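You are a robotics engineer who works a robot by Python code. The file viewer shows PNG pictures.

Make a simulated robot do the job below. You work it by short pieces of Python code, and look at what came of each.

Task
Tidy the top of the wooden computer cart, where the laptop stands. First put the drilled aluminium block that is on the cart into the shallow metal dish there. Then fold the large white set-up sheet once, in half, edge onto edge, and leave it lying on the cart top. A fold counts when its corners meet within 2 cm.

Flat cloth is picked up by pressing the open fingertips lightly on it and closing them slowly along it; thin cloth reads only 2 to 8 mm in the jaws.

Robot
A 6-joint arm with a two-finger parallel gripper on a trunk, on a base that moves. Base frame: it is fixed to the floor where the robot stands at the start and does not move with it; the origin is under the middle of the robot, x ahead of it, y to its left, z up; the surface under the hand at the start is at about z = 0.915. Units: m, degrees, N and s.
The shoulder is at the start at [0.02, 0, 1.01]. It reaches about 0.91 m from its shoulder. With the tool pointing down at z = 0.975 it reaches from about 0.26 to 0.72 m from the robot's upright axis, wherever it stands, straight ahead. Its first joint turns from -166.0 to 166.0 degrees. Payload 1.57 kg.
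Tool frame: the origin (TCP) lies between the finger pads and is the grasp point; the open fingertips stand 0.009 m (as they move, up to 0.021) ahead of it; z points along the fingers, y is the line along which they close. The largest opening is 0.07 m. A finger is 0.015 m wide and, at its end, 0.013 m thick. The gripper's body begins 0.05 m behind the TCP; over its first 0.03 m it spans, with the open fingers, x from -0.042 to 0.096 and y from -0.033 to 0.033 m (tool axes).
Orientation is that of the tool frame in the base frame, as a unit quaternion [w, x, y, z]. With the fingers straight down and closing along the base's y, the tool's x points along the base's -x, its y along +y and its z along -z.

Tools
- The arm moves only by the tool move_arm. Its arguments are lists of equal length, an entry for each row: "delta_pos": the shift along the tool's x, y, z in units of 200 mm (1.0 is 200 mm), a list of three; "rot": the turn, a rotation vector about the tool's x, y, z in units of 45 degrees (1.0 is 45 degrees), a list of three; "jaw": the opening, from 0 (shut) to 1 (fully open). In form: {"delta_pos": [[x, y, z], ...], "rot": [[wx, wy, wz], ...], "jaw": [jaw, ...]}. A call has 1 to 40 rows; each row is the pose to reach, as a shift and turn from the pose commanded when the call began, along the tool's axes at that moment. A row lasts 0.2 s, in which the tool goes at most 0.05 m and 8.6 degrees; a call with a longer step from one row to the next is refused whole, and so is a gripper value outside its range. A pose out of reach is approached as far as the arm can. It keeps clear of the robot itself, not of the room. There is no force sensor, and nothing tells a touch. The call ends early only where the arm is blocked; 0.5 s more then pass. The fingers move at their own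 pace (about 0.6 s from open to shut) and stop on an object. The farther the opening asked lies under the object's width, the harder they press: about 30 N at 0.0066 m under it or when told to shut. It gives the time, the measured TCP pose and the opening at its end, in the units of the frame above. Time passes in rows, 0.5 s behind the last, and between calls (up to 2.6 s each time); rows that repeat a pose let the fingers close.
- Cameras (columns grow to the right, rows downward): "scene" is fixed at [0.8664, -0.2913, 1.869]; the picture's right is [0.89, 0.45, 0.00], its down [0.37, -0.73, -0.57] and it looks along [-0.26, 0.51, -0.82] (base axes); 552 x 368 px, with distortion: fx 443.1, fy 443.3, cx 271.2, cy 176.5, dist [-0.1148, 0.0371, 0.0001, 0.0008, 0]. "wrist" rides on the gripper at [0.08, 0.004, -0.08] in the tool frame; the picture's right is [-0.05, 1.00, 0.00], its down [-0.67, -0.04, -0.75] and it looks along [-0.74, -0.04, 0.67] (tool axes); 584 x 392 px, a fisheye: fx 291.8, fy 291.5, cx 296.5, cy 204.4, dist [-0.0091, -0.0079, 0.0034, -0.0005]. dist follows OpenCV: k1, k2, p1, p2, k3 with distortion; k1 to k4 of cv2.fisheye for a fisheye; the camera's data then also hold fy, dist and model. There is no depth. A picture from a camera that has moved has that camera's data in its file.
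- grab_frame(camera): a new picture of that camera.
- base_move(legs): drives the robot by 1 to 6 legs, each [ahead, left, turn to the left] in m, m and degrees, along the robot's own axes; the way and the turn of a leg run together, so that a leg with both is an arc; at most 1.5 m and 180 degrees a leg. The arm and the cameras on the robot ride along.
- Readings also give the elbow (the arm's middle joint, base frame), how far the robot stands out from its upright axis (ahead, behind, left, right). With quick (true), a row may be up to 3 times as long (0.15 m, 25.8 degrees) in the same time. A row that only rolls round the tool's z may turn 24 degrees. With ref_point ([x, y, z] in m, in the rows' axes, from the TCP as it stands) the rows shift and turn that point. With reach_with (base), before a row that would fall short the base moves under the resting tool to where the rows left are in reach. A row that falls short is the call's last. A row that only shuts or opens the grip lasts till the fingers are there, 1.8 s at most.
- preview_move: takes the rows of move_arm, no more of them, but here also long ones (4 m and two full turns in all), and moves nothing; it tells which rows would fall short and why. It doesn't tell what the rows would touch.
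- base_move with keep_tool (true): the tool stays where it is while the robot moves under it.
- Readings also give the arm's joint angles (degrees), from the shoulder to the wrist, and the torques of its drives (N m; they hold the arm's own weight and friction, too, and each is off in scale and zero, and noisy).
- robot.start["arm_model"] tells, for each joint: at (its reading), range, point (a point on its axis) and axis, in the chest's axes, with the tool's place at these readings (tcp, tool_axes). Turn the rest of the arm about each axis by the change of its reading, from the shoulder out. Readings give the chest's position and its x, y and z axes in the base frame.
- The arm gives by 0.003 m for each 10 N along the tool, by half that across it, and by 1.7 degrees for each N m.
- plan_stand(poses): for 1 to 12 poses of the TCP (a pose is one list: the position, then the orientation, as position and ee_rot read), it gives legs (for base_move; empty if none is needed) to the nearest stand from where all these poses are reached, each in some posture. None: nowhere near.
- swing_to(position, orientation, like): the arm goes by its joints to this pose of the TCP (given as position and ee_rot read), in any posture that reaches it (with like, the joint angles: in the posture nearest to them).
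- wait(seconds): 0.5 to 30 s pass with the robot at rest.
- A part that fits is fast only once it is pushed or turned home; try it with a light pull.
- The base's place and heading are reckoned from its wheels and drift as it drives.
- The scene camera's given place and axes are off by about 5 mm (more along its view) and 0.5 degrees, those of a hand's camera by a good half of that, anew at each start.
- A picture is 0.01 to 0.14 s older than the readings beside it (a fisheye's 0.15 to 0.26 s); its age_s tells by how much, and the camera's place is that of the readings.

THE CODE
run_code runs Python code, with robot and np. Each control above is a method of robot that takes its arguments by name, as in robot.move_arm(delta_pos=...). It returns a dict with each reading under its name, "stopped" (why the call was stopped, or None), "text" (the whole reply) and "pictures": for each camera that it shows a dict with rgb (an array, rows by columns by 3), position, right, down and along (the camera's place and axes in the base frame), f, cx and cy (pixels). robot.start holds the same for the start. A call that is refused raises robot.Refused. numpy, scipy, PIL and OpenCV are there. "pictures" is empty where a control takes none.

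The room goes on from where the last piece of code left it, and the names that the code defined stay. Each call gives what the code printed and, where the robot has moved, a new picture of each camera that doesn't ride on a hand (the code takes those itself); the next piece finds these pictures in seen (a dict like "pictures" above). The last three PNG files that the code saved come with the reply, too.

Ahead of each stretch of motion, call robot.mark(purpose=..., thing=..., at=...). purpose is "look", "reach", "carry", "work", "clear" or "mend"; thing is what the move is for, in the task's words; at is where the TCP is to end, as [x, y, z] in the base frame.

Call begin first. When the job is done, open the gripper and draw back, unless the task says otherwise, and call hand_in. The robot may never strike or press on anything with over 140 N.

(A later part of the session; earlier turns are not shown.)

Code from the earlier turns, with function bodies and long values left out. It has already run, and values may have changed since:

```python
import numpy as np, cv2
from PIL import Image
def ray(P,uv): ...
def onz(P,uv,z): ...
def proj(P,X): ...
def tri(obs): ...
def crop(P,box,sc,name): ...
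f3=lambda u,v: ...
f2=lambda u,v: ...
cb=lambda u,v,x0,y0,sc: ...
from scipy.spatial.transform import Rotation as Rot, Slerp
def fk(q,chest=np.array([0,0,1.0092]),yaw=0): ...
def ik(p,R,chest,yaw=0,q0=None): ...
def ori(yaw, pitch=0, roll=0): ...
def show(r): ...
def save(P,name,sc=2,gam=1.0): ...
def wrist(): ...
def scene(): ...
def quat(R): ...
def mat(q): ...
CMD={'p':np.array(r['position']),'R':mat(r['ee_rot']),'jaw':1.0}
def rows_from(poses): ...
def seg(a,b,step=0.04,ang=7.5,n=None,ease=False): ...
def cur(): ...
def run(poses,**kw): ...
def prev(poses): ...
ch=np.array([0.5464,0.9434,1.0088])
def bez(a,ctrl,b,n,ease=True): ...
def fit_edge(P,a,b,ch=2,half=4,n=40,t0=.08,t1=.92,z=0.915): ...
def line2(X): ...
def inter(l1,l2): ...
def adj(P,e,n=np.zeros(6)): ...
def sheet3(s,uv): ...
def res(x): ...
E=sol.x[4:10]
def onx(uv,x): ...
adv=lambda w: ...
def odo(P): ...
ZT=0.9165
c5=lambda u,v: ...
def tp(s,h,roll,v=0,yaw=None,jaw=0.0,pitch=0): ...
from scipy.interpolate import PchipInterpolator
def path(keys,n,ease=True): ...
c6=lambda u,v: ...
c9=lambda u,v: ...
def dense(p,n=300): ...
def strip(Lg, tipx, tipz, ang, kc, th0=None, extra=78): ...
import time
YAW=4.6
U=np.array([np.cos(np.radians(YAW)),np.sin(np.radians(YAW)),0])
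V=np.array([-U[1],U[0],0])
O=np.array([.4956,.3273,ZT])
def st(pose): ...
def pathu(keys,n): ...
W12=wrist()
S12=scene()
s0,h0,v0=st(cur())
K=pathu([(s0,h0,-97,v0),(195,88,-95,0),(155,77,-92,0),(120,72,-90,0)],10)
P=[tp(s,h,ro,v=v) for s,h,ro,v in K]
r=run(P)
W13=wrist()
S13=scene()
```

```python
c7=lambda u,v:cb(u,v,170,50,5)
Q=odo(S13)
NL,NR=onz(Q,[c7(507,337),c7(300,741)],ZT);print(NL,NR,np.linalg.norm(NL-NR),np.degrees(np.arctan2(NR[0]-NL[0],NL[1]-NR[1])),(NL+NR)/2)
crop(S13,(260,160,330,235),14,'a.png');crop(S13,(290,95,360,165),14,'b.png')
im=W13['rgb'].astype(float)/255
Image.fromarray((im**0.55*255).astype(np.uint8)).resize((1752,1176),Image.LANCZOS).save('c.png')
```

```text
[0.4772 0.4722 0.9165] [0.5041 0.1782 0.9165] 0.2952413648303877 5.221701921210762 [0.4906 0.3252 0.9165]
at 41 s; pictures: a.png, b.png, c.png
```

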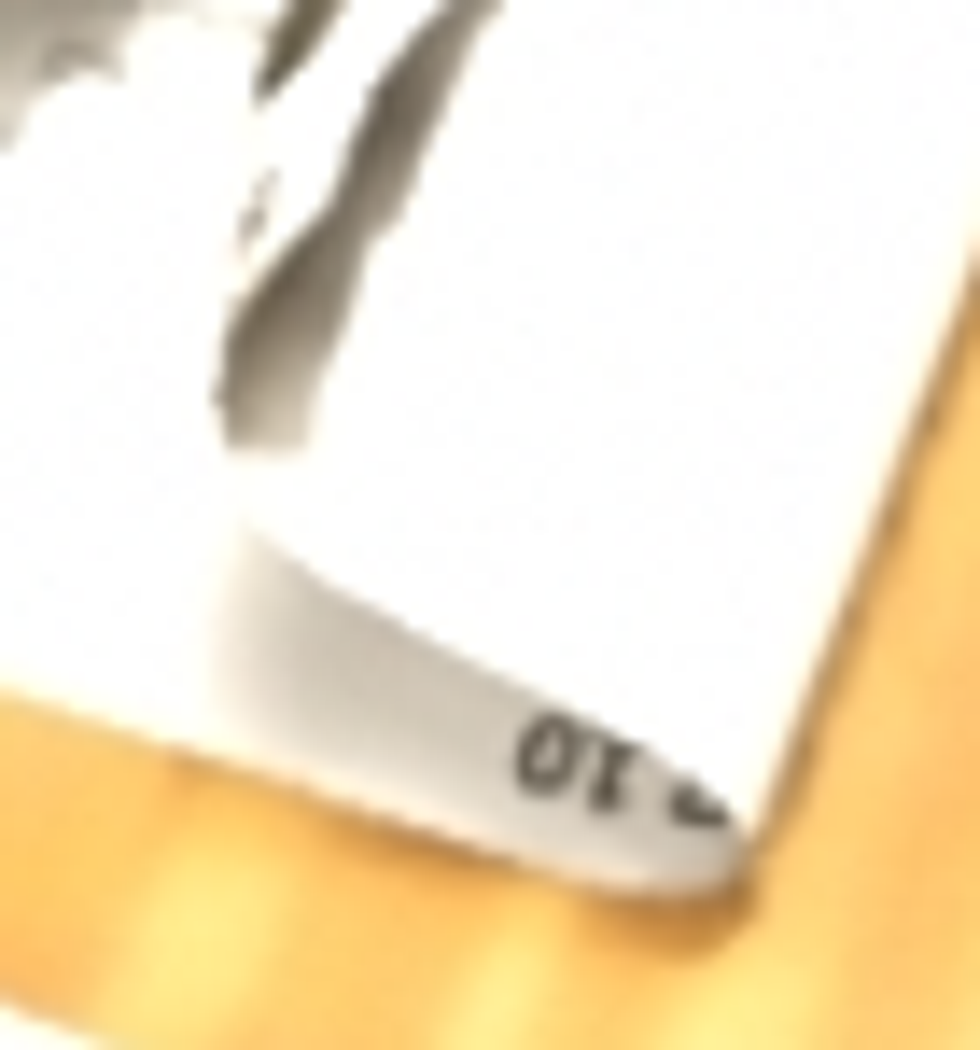

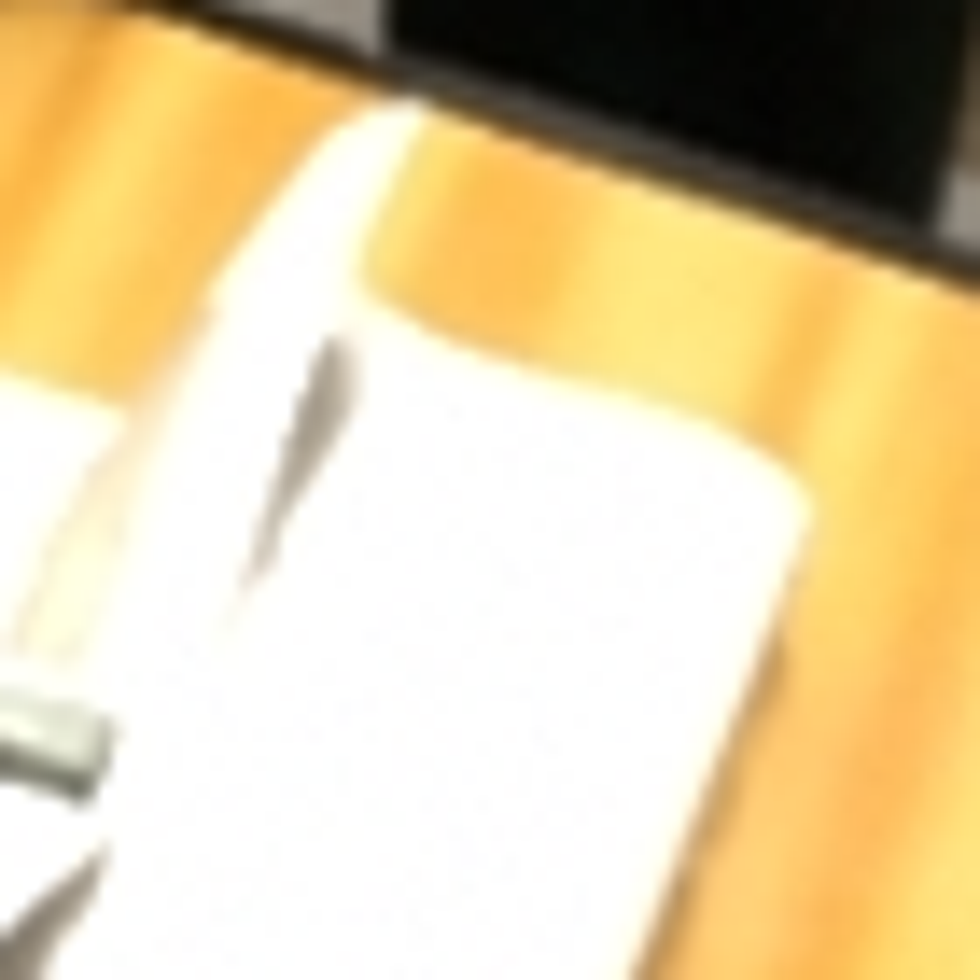

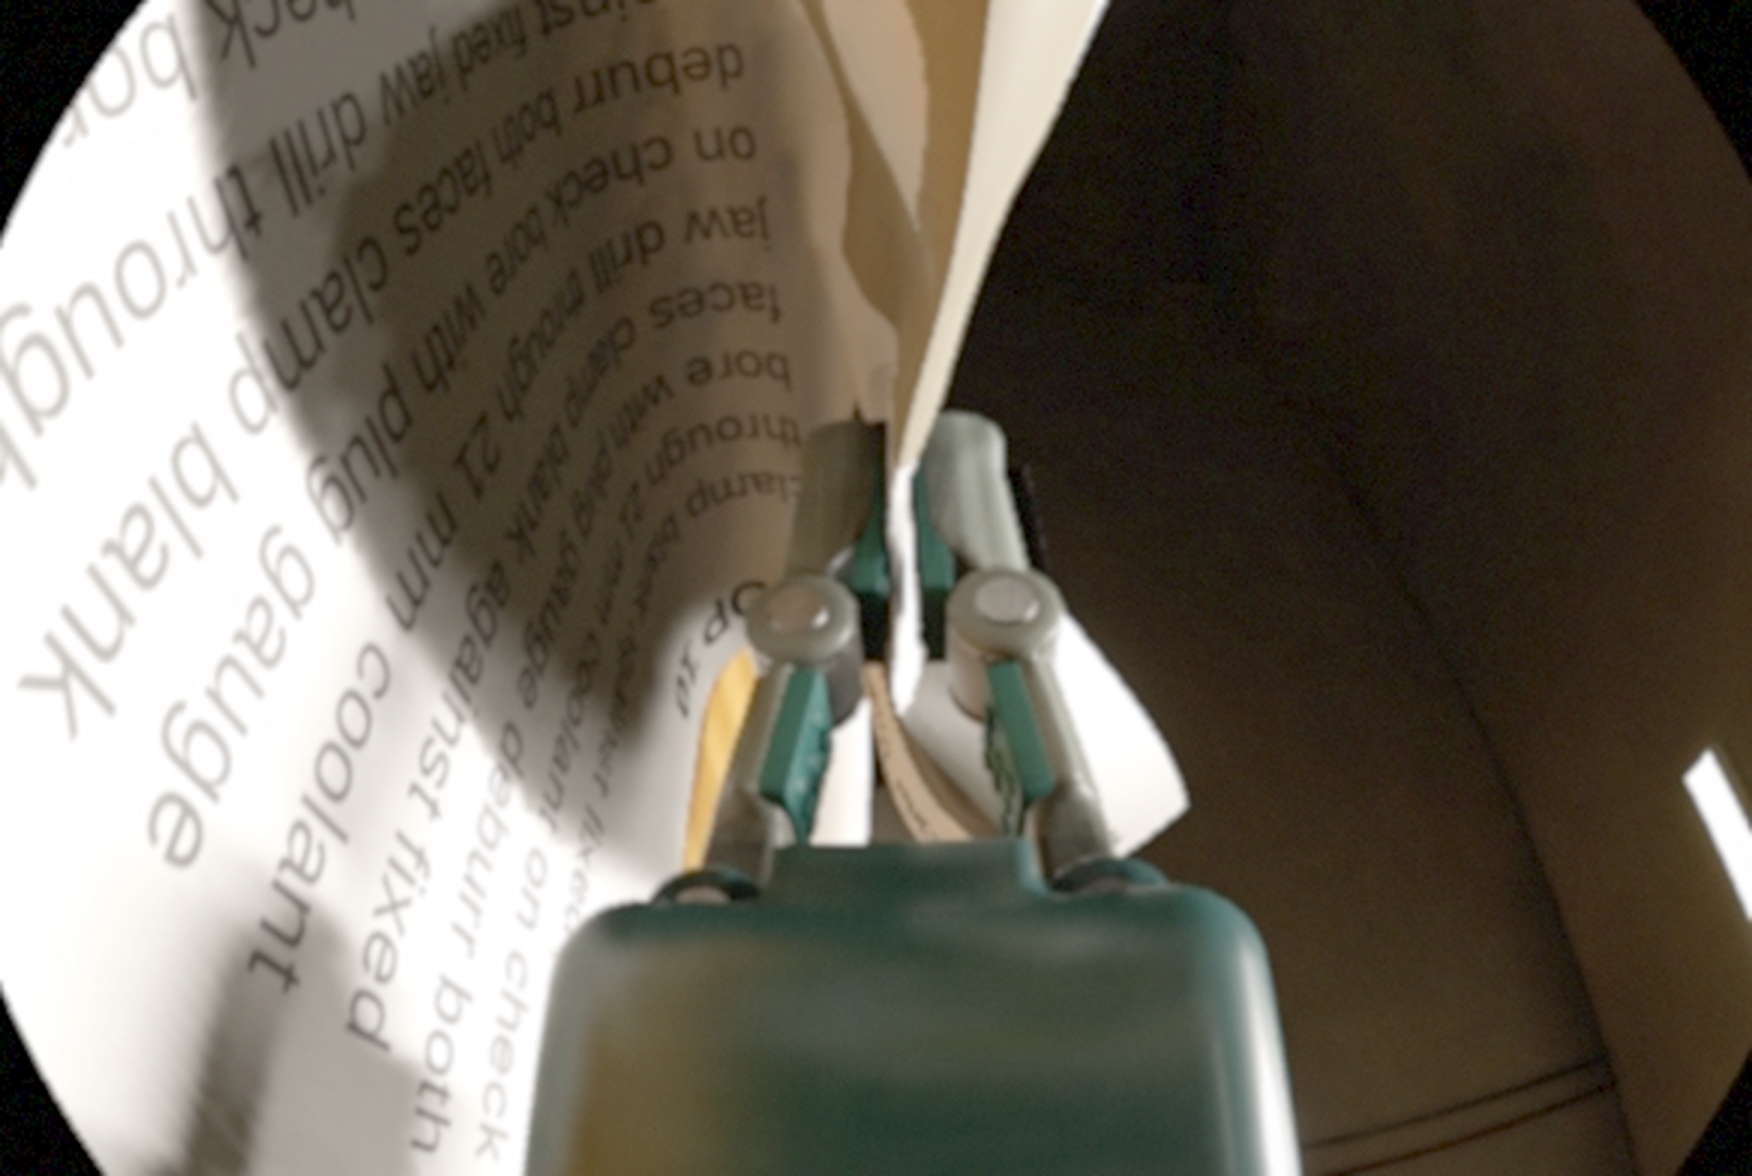

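```python
YAW=4.9;U=np.array([np.cos(np.radians(YAW)),np.sin(np.radians(YAW)),0]);V=np.array([-U[1],U[0],0])
O=np.array([.4915,.326,ZT])
print('tip',st(cur()))
def onv(P,uv,v):
    d=ray(P,uv);t=((O+V*v/1000-P['position'])@V)/(d@V);X=P['position']+t[:,None]*d-O;return np.c_[X@U,X[:,2]]*1000
ca=lambda u,v:cb(u,v,260,160,14);cl=lambda u,v:cb(u,v,290,95,14)
Rr=onv(Q,[ca(*p) for p in [(0,690),(300,795),(500,865),(640,902),(700,897),(742,870),(748,840),(715,795),(650,745),(560,698),(440,635),(330,580),(245,522)]],-149.5)
Ll=onv(Q,[cl(*p) for p in [(0,368),(120,408),(815,510),(780,470),(720,425),(620,392),(520,365),(440,335),(385,300),(362,270),(425,105)]],149.5)
print(Rr.round(0).tolist());print(Ll.round(0).tolist())
for Lg in (25,30,35,45,58,72):
  for kc in (0,0.03):
    th=None
    for x,h in ((230,100),(180,85),(124,71)): th,X,H,Nn=strip(Lg,x,h,np.radians(90),kc,th)
    i=X[:,0].argmax();print(Lg,kc,'nose',X[i].round(0),'top z at 200,180,160,140',[round(np.interp(-x,-X[i:,0],X[i:,1])) for x in (200,180,160,140)],round(H/Nn,2))
```

```text
tip (np.float64(124.19441278415249), np.float64(71.99999999999996), np.float64(0.3167238404146162))
[[82.0, -2.0], [140.0, -4.0], [177.0, -5.0], [203.0, -2.0], [214.0, 7.0], [220.0, 21.0], [220.0, 32.0], [214.0, 43.0], [201.0, 52.0], [185.0, 57.0], [163.0, 65.0], [144.0, 71.0], [128.0, 80.0]]
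[[54.0, 3.0], [80.0, 2.0], [223.0, 30.0], [215.0, 39.0], [202.0, 47.0], [181.0, 48.0], [161.0, 47.0], [144.0, 49.0], [133.0, 55.0], [127.0, 61.0], [136.0, 110.0]]
25 0 nose [216.  12.] top z at 200,180,160,140 [26, 26, 29, 43] 0.05
25 0.03 nose [214.  14.] top z at 200,180,160,140 [25, 25, 26, 38] 0.04
30 0 nose [219.  17.] top z at 200,180,160,140 [35, 39, 44, 56] 0.07
30 0.03 nose [217.  18.] top z at 200,180,160,140 [33, 35, 39, 50] 0.06
35 0 nose [219.  18.] top z at 200,180,160,140 [42, 48, 53, 62] 0.09
35 0.03 nose [218.  19.] top z at 200,180,160,140 [38, 42, 46, 55] 0.08
45 0 nose [217.  23.] top z at 200,180,160,140 [51, 59, 64, 68] 0.11
45 0.03 nose [217.  21.] top z at 200,180,160,140 [45, 50, 53, 59] 0.09
58 0 nose [215.  33.] top z at 200,180,160,140 [58, 67, 70, 71] 0.1
58 0.03 nose [217.  23.] top z at 200,180,160,140 [50, 55, 57, 61] 0.08
72 0 nose [213.  37.] top z at 200,180,160,140 [62, 72, 74, 73] 0.07
72 0.03 nose [216.  30.] top z at 200,180,160,140 [52, 58, 59, 62] 0.07
at 41 s; pictures: none, as the robot has not moved
```

```python
def dyn(Lg,tipx,tipz,mu=0.35,mupp=0.3,damp=2.0,T=1.6,hold=0.0):
    n=43;L=0.42;h=L/(n-1);g=9.81;B=g*(Lg/1000)**3;m=h
    th=None
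    for x,z in ((230,100),(180,85),(124,71),(tipx,tipz)): th,X,H,Nn=strip(Lg,x,z,np.radians(90),0.03,th)
    # append the 78 mm wing curling up
    a=th[-1]+np.cumsum(np.full(13,(np.radians(75)-th[-1])/13));X=np.r_[X,X[-1]+np.cumsum(np.c_[np.cos(a),np.sin(a)]*6,0)]/1000
    s=np.linspace(0,L,len(X));P=np.c_[np.interp(np.linspace(0,L,n),s,X[:,0]),np.interp(np.linspace(0,L,n),s,X[:,1])];P[:,1]=np.maximum(P[:,1],0)
    v=np.zeros_like(P);dt=6e-5;ks=m*(0.5/dt)**2;kc=m*(0.15/dt)**2
    mus=np.where(np.arange(n)<n//2+3,mu,mupp)
    for it in range(int(T/dt)):
        e=np.diff(P,axis=0);l=np.hypot(e[:,0],e[:,1]);t=e/l[:,None];dv=np.diff(v,axis=0)
        fs=(ks*(l-h)+m*0.2/dt*(dv*t).sum(1))[:,None]*t
        nn=np.c_[-t[:,1],t[:,0]];om=(dv*nn).sum(1)/l
        ang=np.arctan2(t[:-1,0]*t[1:,1]-t[:-1,1]*t[1:,0],(t[:-1]*t[1:]).sum(1));M=B/h*(ang+2e-4*np.diff(om))
        q=np.zeros(n-1);q[1:]+=M;q[:-1]-=M;fs=fs+(q/l)[:,None]*nn
        F=np.zeros_like(P);F[:-1]+=fs;F[1:]-=fs;F[:,1]-=m*g;F-=damp*m*v
        Nn=np.maximum(0,np.where(P[:,1]<0,-kc*P[:,1]-m*0.2/dt*v[:,1],0));F[:,1]+=Nn
        v+=F/m*dt;v[:,0]-=np.sign(v[:,0])*np.minimum(np.abs(v[:,0]),mus*Nn/m*dt);P+=v*dt
    return P*1000
t0=time.time()
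for Lg in (45,55,62,70):
    for tx in (70,85):
        P_=dyn(Lg,tx,62);print(Lg,tx,'bottom edge',P_[0].round(0),'top edge',P_[-1].round(0),'loop h',P_[:,1].max().round(0),'nose',P_[:,0].max().round(0))
print(time.time()-t0)
```

```text
45 70 bottom edge [ 0. -0.] top edge [17. -0.] loop h 40.0 nose 204.0
45 85 bottom edge [ 1. -0.] top edge [37. -0.] loop h 39.0 nose 214.0
55 70 bottom edge [ 2. -0.] top edge [45. -0.] loop h 49.0 nose 215.0
55 85 bottom edge [ 1. -0.] top edge [63. -0.] loop h 50.0 nose 224.0
62 70 bottom edge [ 2. -0.] top edge [107.  -0.] loop h 59.0 nose 239.0
62 85 bottom edge [ 1. -0.] top edge [112.  -0.] loop h 59.0 nose 241.0
70 70 bottom edge [ 1. -0.] top edge [60. -0.] loop h 65.0 nose 214.0
70 85 bottom edge [ 1. -0.] top edge [87. -0.] loop h 65.0 nose 226.0
42.64035248756409
at 41 s; pictures: none, as the robot has not moved
```

```python
s0,h0,v0=st(cur())
K=pathu([(s0,h0,-90,v0),(98,67,-88,0),(70,64,-86,0)],5)
P=[tp(s,h,ro,v=v) for s,h,ro,v in K]
robot.mark(purpose='work',thing='large white set-up sheet',at=P[-1][0].tolist())
P+=[tp(70,64,-86,jaw=j) for j in (0.0,0.2,0.45,0.7,1.0,1.0)]
prev(P)
r=run(P)
W14=wrist();save(W14,'a.png',2,0.7)
S14=scene();crop(S14,(170,70,370,250),6,'b.png')
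```

```text
every row is in reach
stopped None pos [0.5397, 0.3313, 0.9819] err [-0.0012  0.0011 -0.    ] rot err [-0.12  0.07 -0.14] open 0.0694 q [108.5, 61.3, 0.0, 60.0, 73.6, 107.8, -34.9] tau [-0.27, -26.41, -0.46, -7.54, 1.04, 0.99, -0.04]
at 44 s; pictures: scene, a.png, b.png
```

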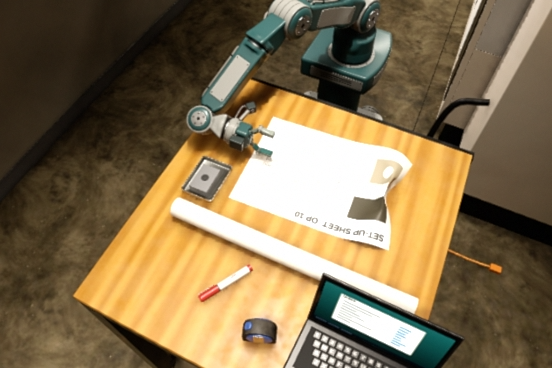

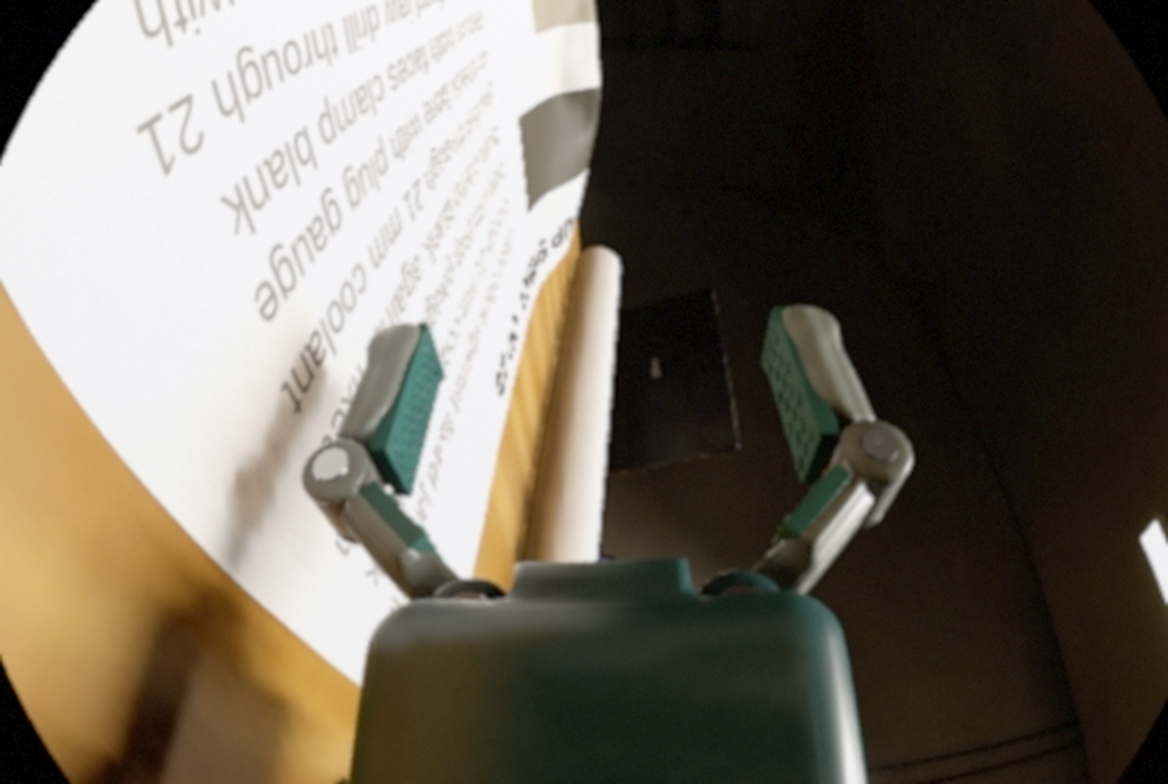

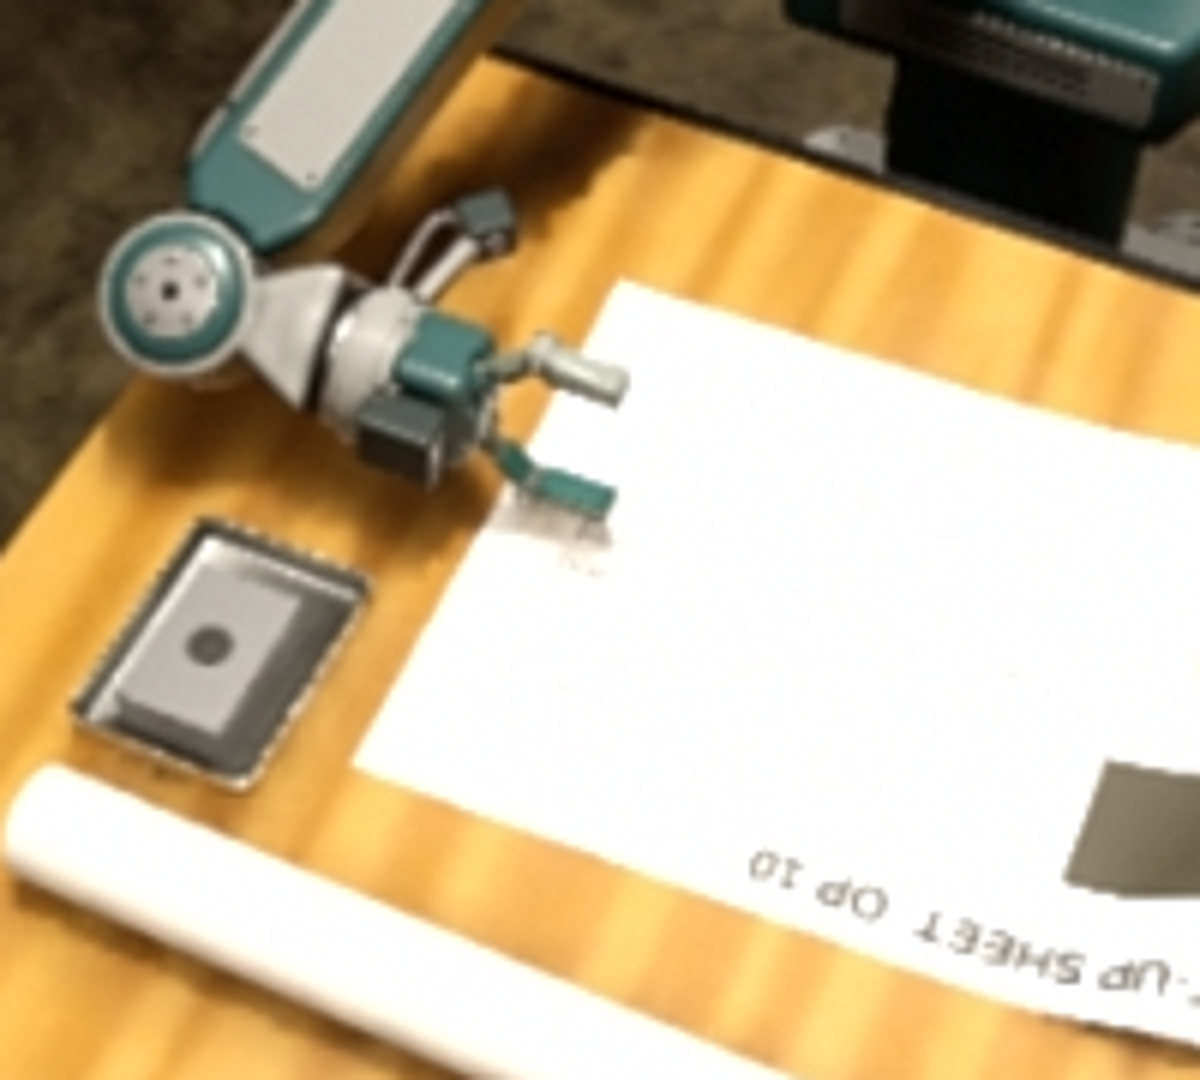

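```python
S15=scene();W15=wrist()
crop(S15,(330,130,430,260),10,'a.png')
im=W15['rgb'][0:150,200:330].astype(float)/255
Image.fromarray((im**1.0*255).astype(np.uint8)).resize((130*8,150*8),Image.BICUBIC).save('b.png')
crop(S15,(210,90,490,290),5,'c.png')
print(np.abs(S15['rgb'].astype(int)-S14['rgb']).mean())
```

```text
0.8313609273261919
at 44 s; pictures: a.png, b.png, c.png
```

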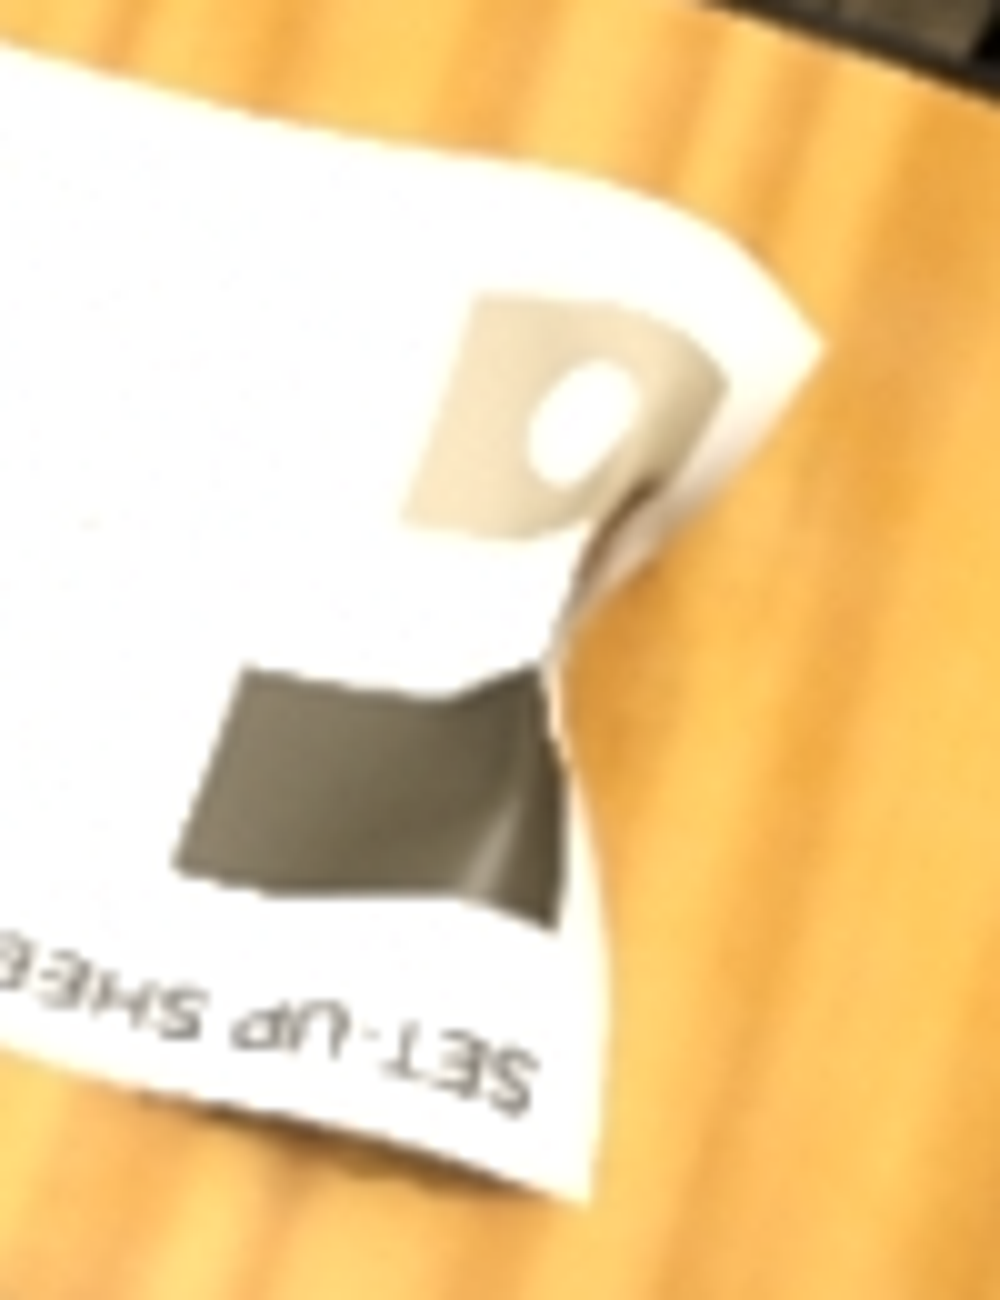

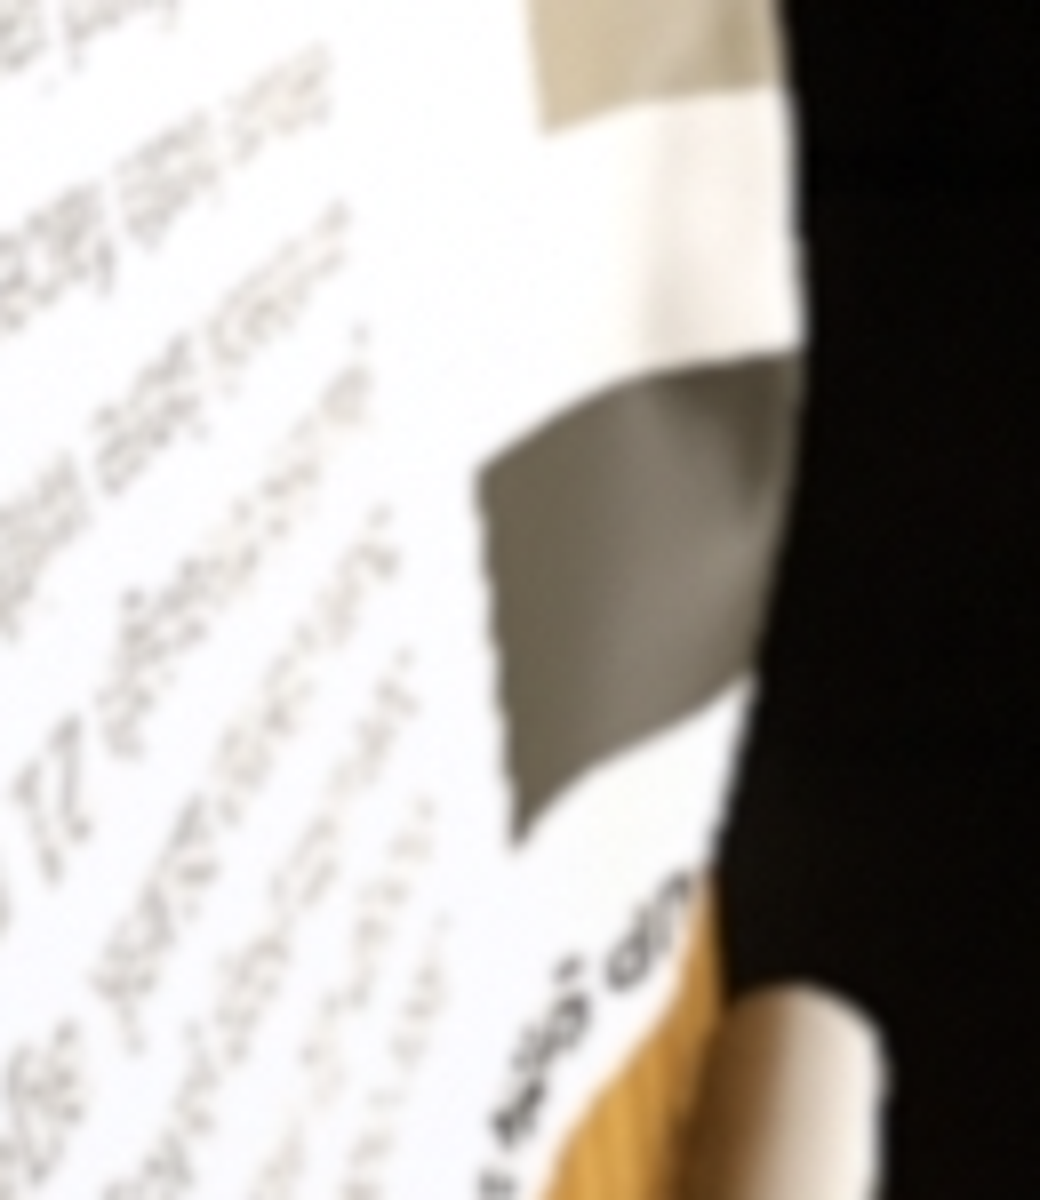

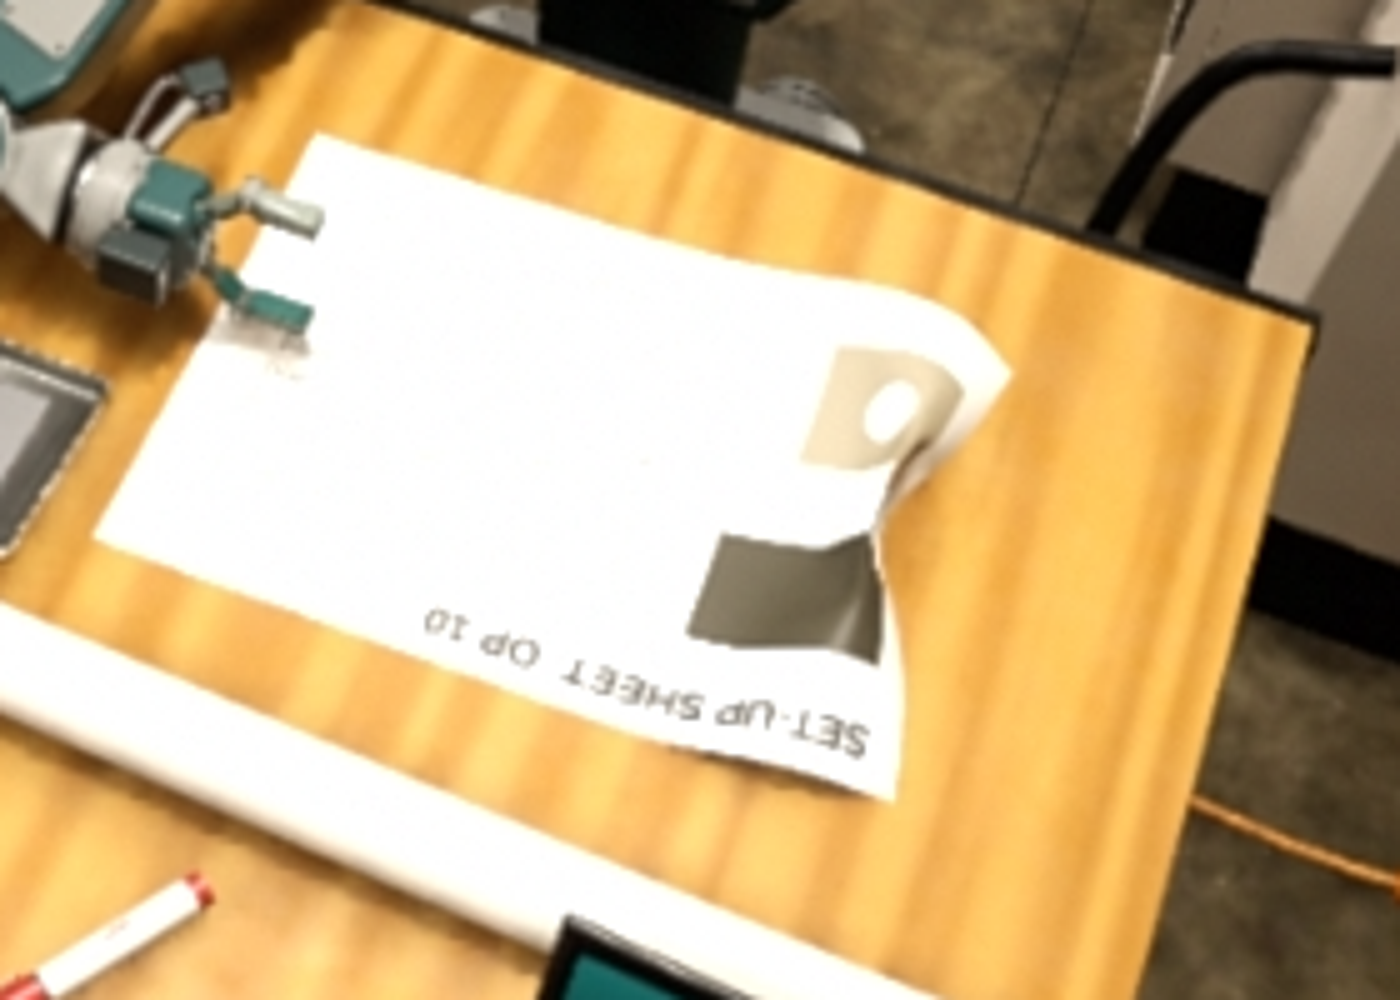

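```python
Q=odo(S15);c8=lambda u,v:cb(u,v,210,90,5);c10=lambda u,v:cb(u,v,330,130,10)
NL,NR,FL,FR=onz(Q,[c8(316,131),c8(94,538),c10(828,348),c10(588,1207)],ZT)
print(NL,NR,FL,FR);print('near w',np.linalg.norm(NL-NR),'far w',np.linalg.norm(FL-FR),'len',np.linalg.norm(NL-FL),np.linalg.norm(NR-FR))
YAW=np.degrees(np.arctan2(NR[0]-NL[0],NL[1]-NR[1]));U=np.array([np.cos(np.radians(YAW)),np.sin(np.radians(YAW)),0]);V=np.array([-U[1],U[0],0]);O=(NL+NR)/2;print(YAW,O)
def loc(X): X=np.atleast_2d(X)-O;return (np.c_[X@U,X@V,X[:,2]]*1000).round(0)
print(loc([FL,FR]))
Wq=adj(W15,E);cw=lambda u,v:cb(u,v,200,0,8)
for nm,a_,b_ in [('beigeNR',(402,520),(545,137)),('darkNL',(245,665),(478,470)),('darkNR',(172,868),(512,852)),('dark valley',(452,700),(640,372)),('apex darkL',(540,660),(803,348)),('apex darkR',(470,897),(755,680)),('apex beigeR',(590,520),(785,85))]:
    x,e=tri([(Q,c10(*a_)),(Wq,cw(*b_))]);print(nm,loc(x),e)
print('far edge on table',loc(onz(Q,[c10(*p) for p in [(828,348),(760,450),(690,525),(620,585),(570,635),(558,670),(565,740),(595,840),(612,950),(605,1080),(588,1207)]],ZT)).tolist())
```

```text
[0.4798 0.4788 0.9165] [0.5005 0.1784 0.9165] [0.8952 0.4876 0.9165] [0.9134 0.2147 0.9165]
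near w 0.3010186042234886 far w 0.27346297323875773 len 0.4154444322935655 0.41448927308315364
3.9277228129860258 [0.4902 0.3286 0.9165]
[[ 415.  131.   -0.]
 [ 414. -143.    0.]]
beigeNR [[321.  20.  15.]] [0.0007, 0.0007]
darkNL [[296. -27.   4.]] [0.0014, 0.0014]
darkNR [[296. -92.   2.]] [0.0004, 0.0004]
dark valley [[348. -29.  21.]] [0.0018, 0.0018]
apex darkL [[364. -29.  47.]] [0.0004, 0.0004]
apex darkR [[365. -93.  35.]] [0.0, 0.0]
apex beigeR [[366.  18.  46.]] [0.001, 0.001]
far edge on table [[415.0, 131.0, -0.0], [405.0, 90.0, -0.0], [393.0, 59.0, -0.0], [380.0, 34.0, -0.0], [371.0, 14.0, 0.0], [371.0, 2.0, -0.0], [378.0, -18.0, -0.0], [392.0, -43.0, -0.0], [403.0, -72.0, -0.0], [410.0, -108.0, -0.0], [414.0, -143.0, 0.0]]
at 44 s; pictures: none, as the robot has not moved
```

```python
CMD['p']=CMD['p']+np.array([-0.0012,0.001,-0.0003]);CMD['R']=Rot.from_rotvec(np.radians([-0.12,0.03,-0.12])).as_matrix()@CMD['R']
a=cur();b=tp(366,66,0,v=-48,jaw=0.0)
robot.mark(purpose='mend',thing='large white set-up sheet',at=tp(360,0,0,v=-48)[0].tolist())
P=bez(a,[a[0]+[0.02,0,0.09],b[0]+[-0.05,0,0.06]],b,17)
P=[(p,R,max(0,1-(i+1)/10)) for i,(p,R,j) in enumerate(P)]
print(max(np.linalg.norm(P[i][0]-P[i-1][0]) for i in range(1,len(P))),max(np.degrees(Rot.from_matrix(P[i][1].T@P[i-1][1]).magnitude()) for i in range(1,len(P))))
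print(ik(b[0],b[1],ch),ik(*tp(360,0,0,v=-48)[:2],ch))
prev(P)
```

```text
0.026838524315742174 6.494255603067675
(array([65.3, 69.3,  0. , 12.1, -0.1, 98.5, 20.8]), 0.74) (array([65.8, 62.8,  0. , 35.3, -0.1, 81.8, 20.3]), 0.0)
every row is in reach
at 44 s; pictures: scene
```

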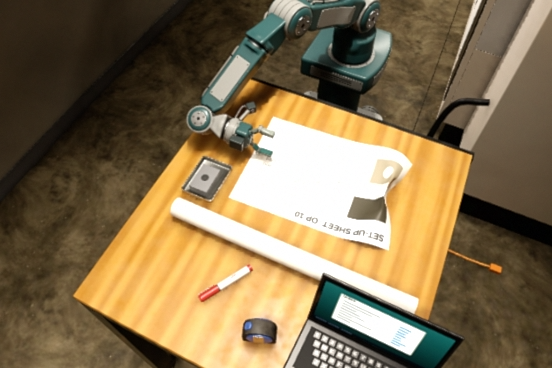

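```python
b=tp(366,64,0,v=-48,jaw=0.0,pitch=-12)
P=bez(a,[a[0]+[0.02,0,0.08],b[0]+[-0.06,0.01,0.04]],b,16)
P=[(p,R,max(0,1-(i+1)/10)) for i,(p,R,j) in enumerate(P)]
print(ik(b[0],b[1],ch));prev(P)
r=run(P)
W16=wrist();save(W16,'a.png',3)
S16=scene();crop(S16,(330,130,430,260),9,'b.png')
```

```text
(array([63.9, 49.9,  0. , 50.4, -4.9, 68.6, 23.5]), 0.0)
every row is in reach
stopped None pos [0.8592, 0.3123, 0.9992] err [ 0.0009  0.0023 -0.0014] rot err [-0.25 -0.18 -0.16] open 0.0003 q [63.3, 49.1, 0.0, 51.6, -4.8, 67.9, 23.7] tau [0.09, -25.59, -0.51, -9.26, -0.04, 0.0, -0.1]
at 49 s; pictures: scene, a.png, b.png
```

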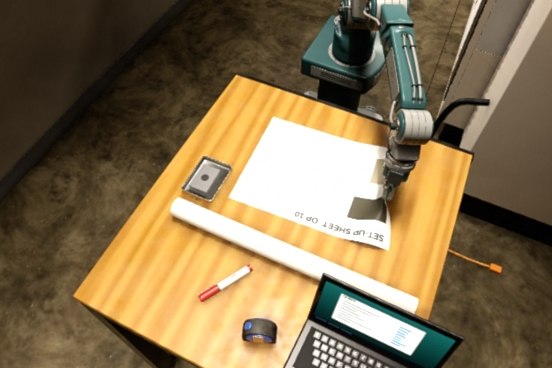

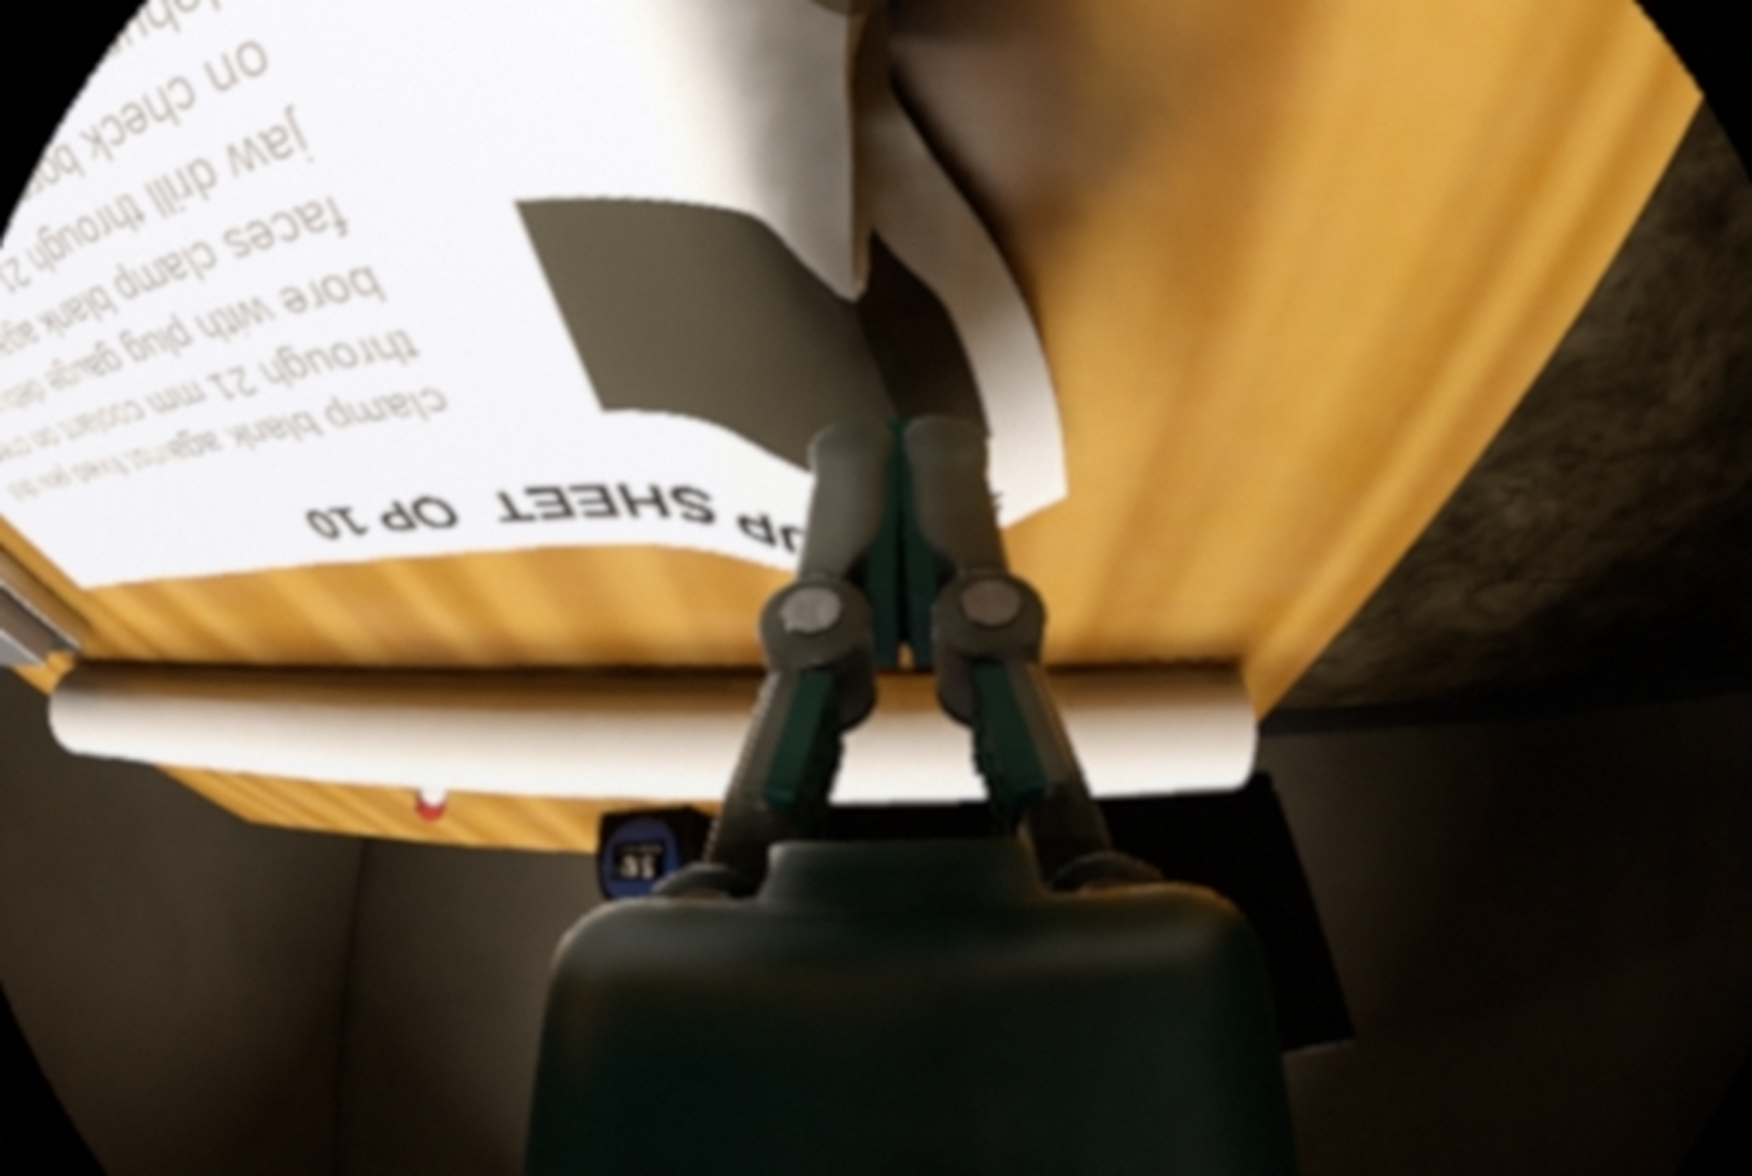

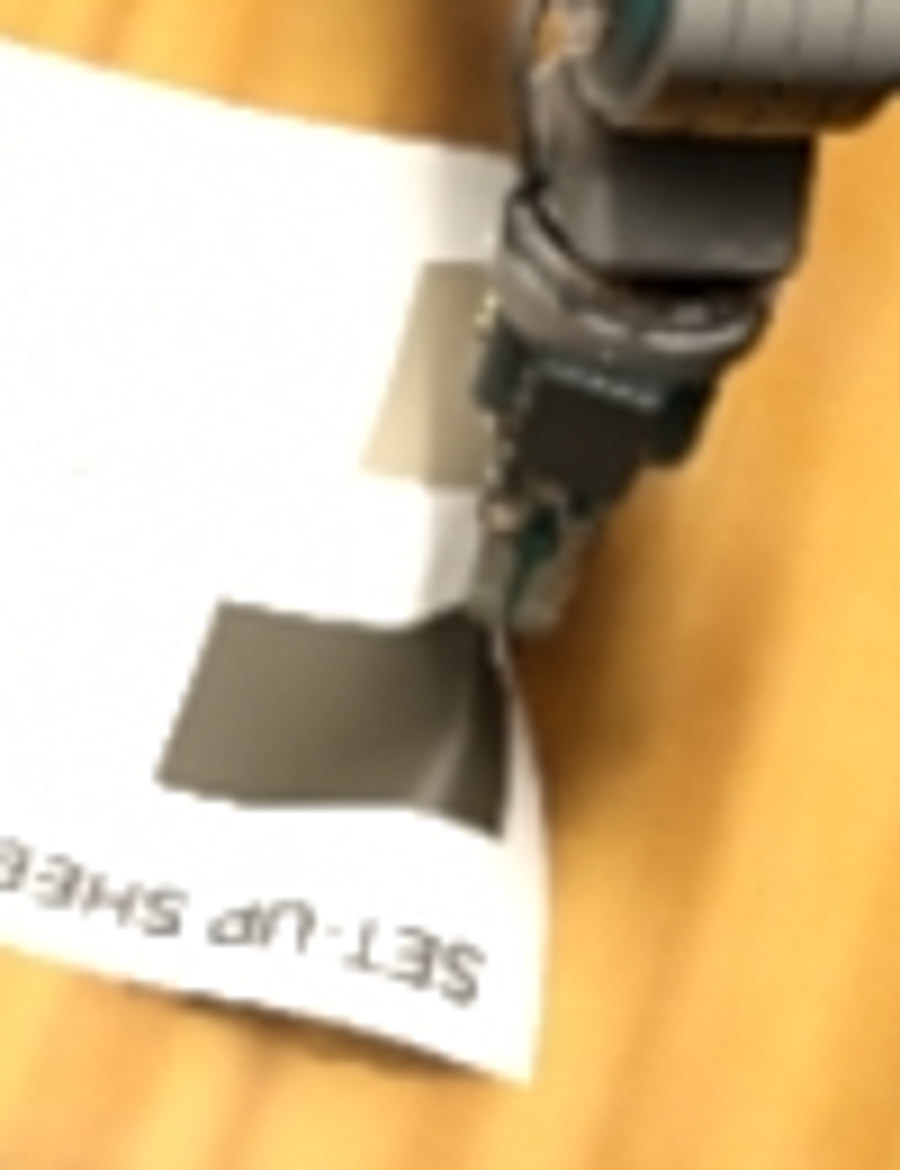

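```python
CMD['p']=CMD['p']+np.array([0.0005,0.0015,-0.001]);CMD['R']=Rot.from_rotvec(np.radians([-0.15,-0.1,-0.1])).as_matrix()@CMD['R']
s0,h0,v0=st(cur())
K=pathu([(s0,h0,v0),(363,45,-58),(359,30,-58),(356,14,-58),(356,0,-58)],9)
P=[tp(s,h,0,v=v,pitch=-12) for s,h,v in K]
robot.mark(purpose='mend',thing='large white set-up sheet',at=P[-1][0].tolist())
r=run(P)
W17=wrist();save(W17,'a.png',3)
S17=scene();crop(S17,(210,90,490,290),5,'b.png')
```

```text
stopped None pos [0.849, 0.2989, 0.9362] err [ 0.     -0.0005 -0.0004] rot err [0.29 0.14 0.38] open 0.0003 q [64.6, 53.3, 0.0, 53.9, -4.7, 62.0, 22.4] tau [-0.01, -26.53, -0.42, -8.58, -0.12, -0.06, -0.06]
at 51 s; pictures: scene, a.png, b.png
```

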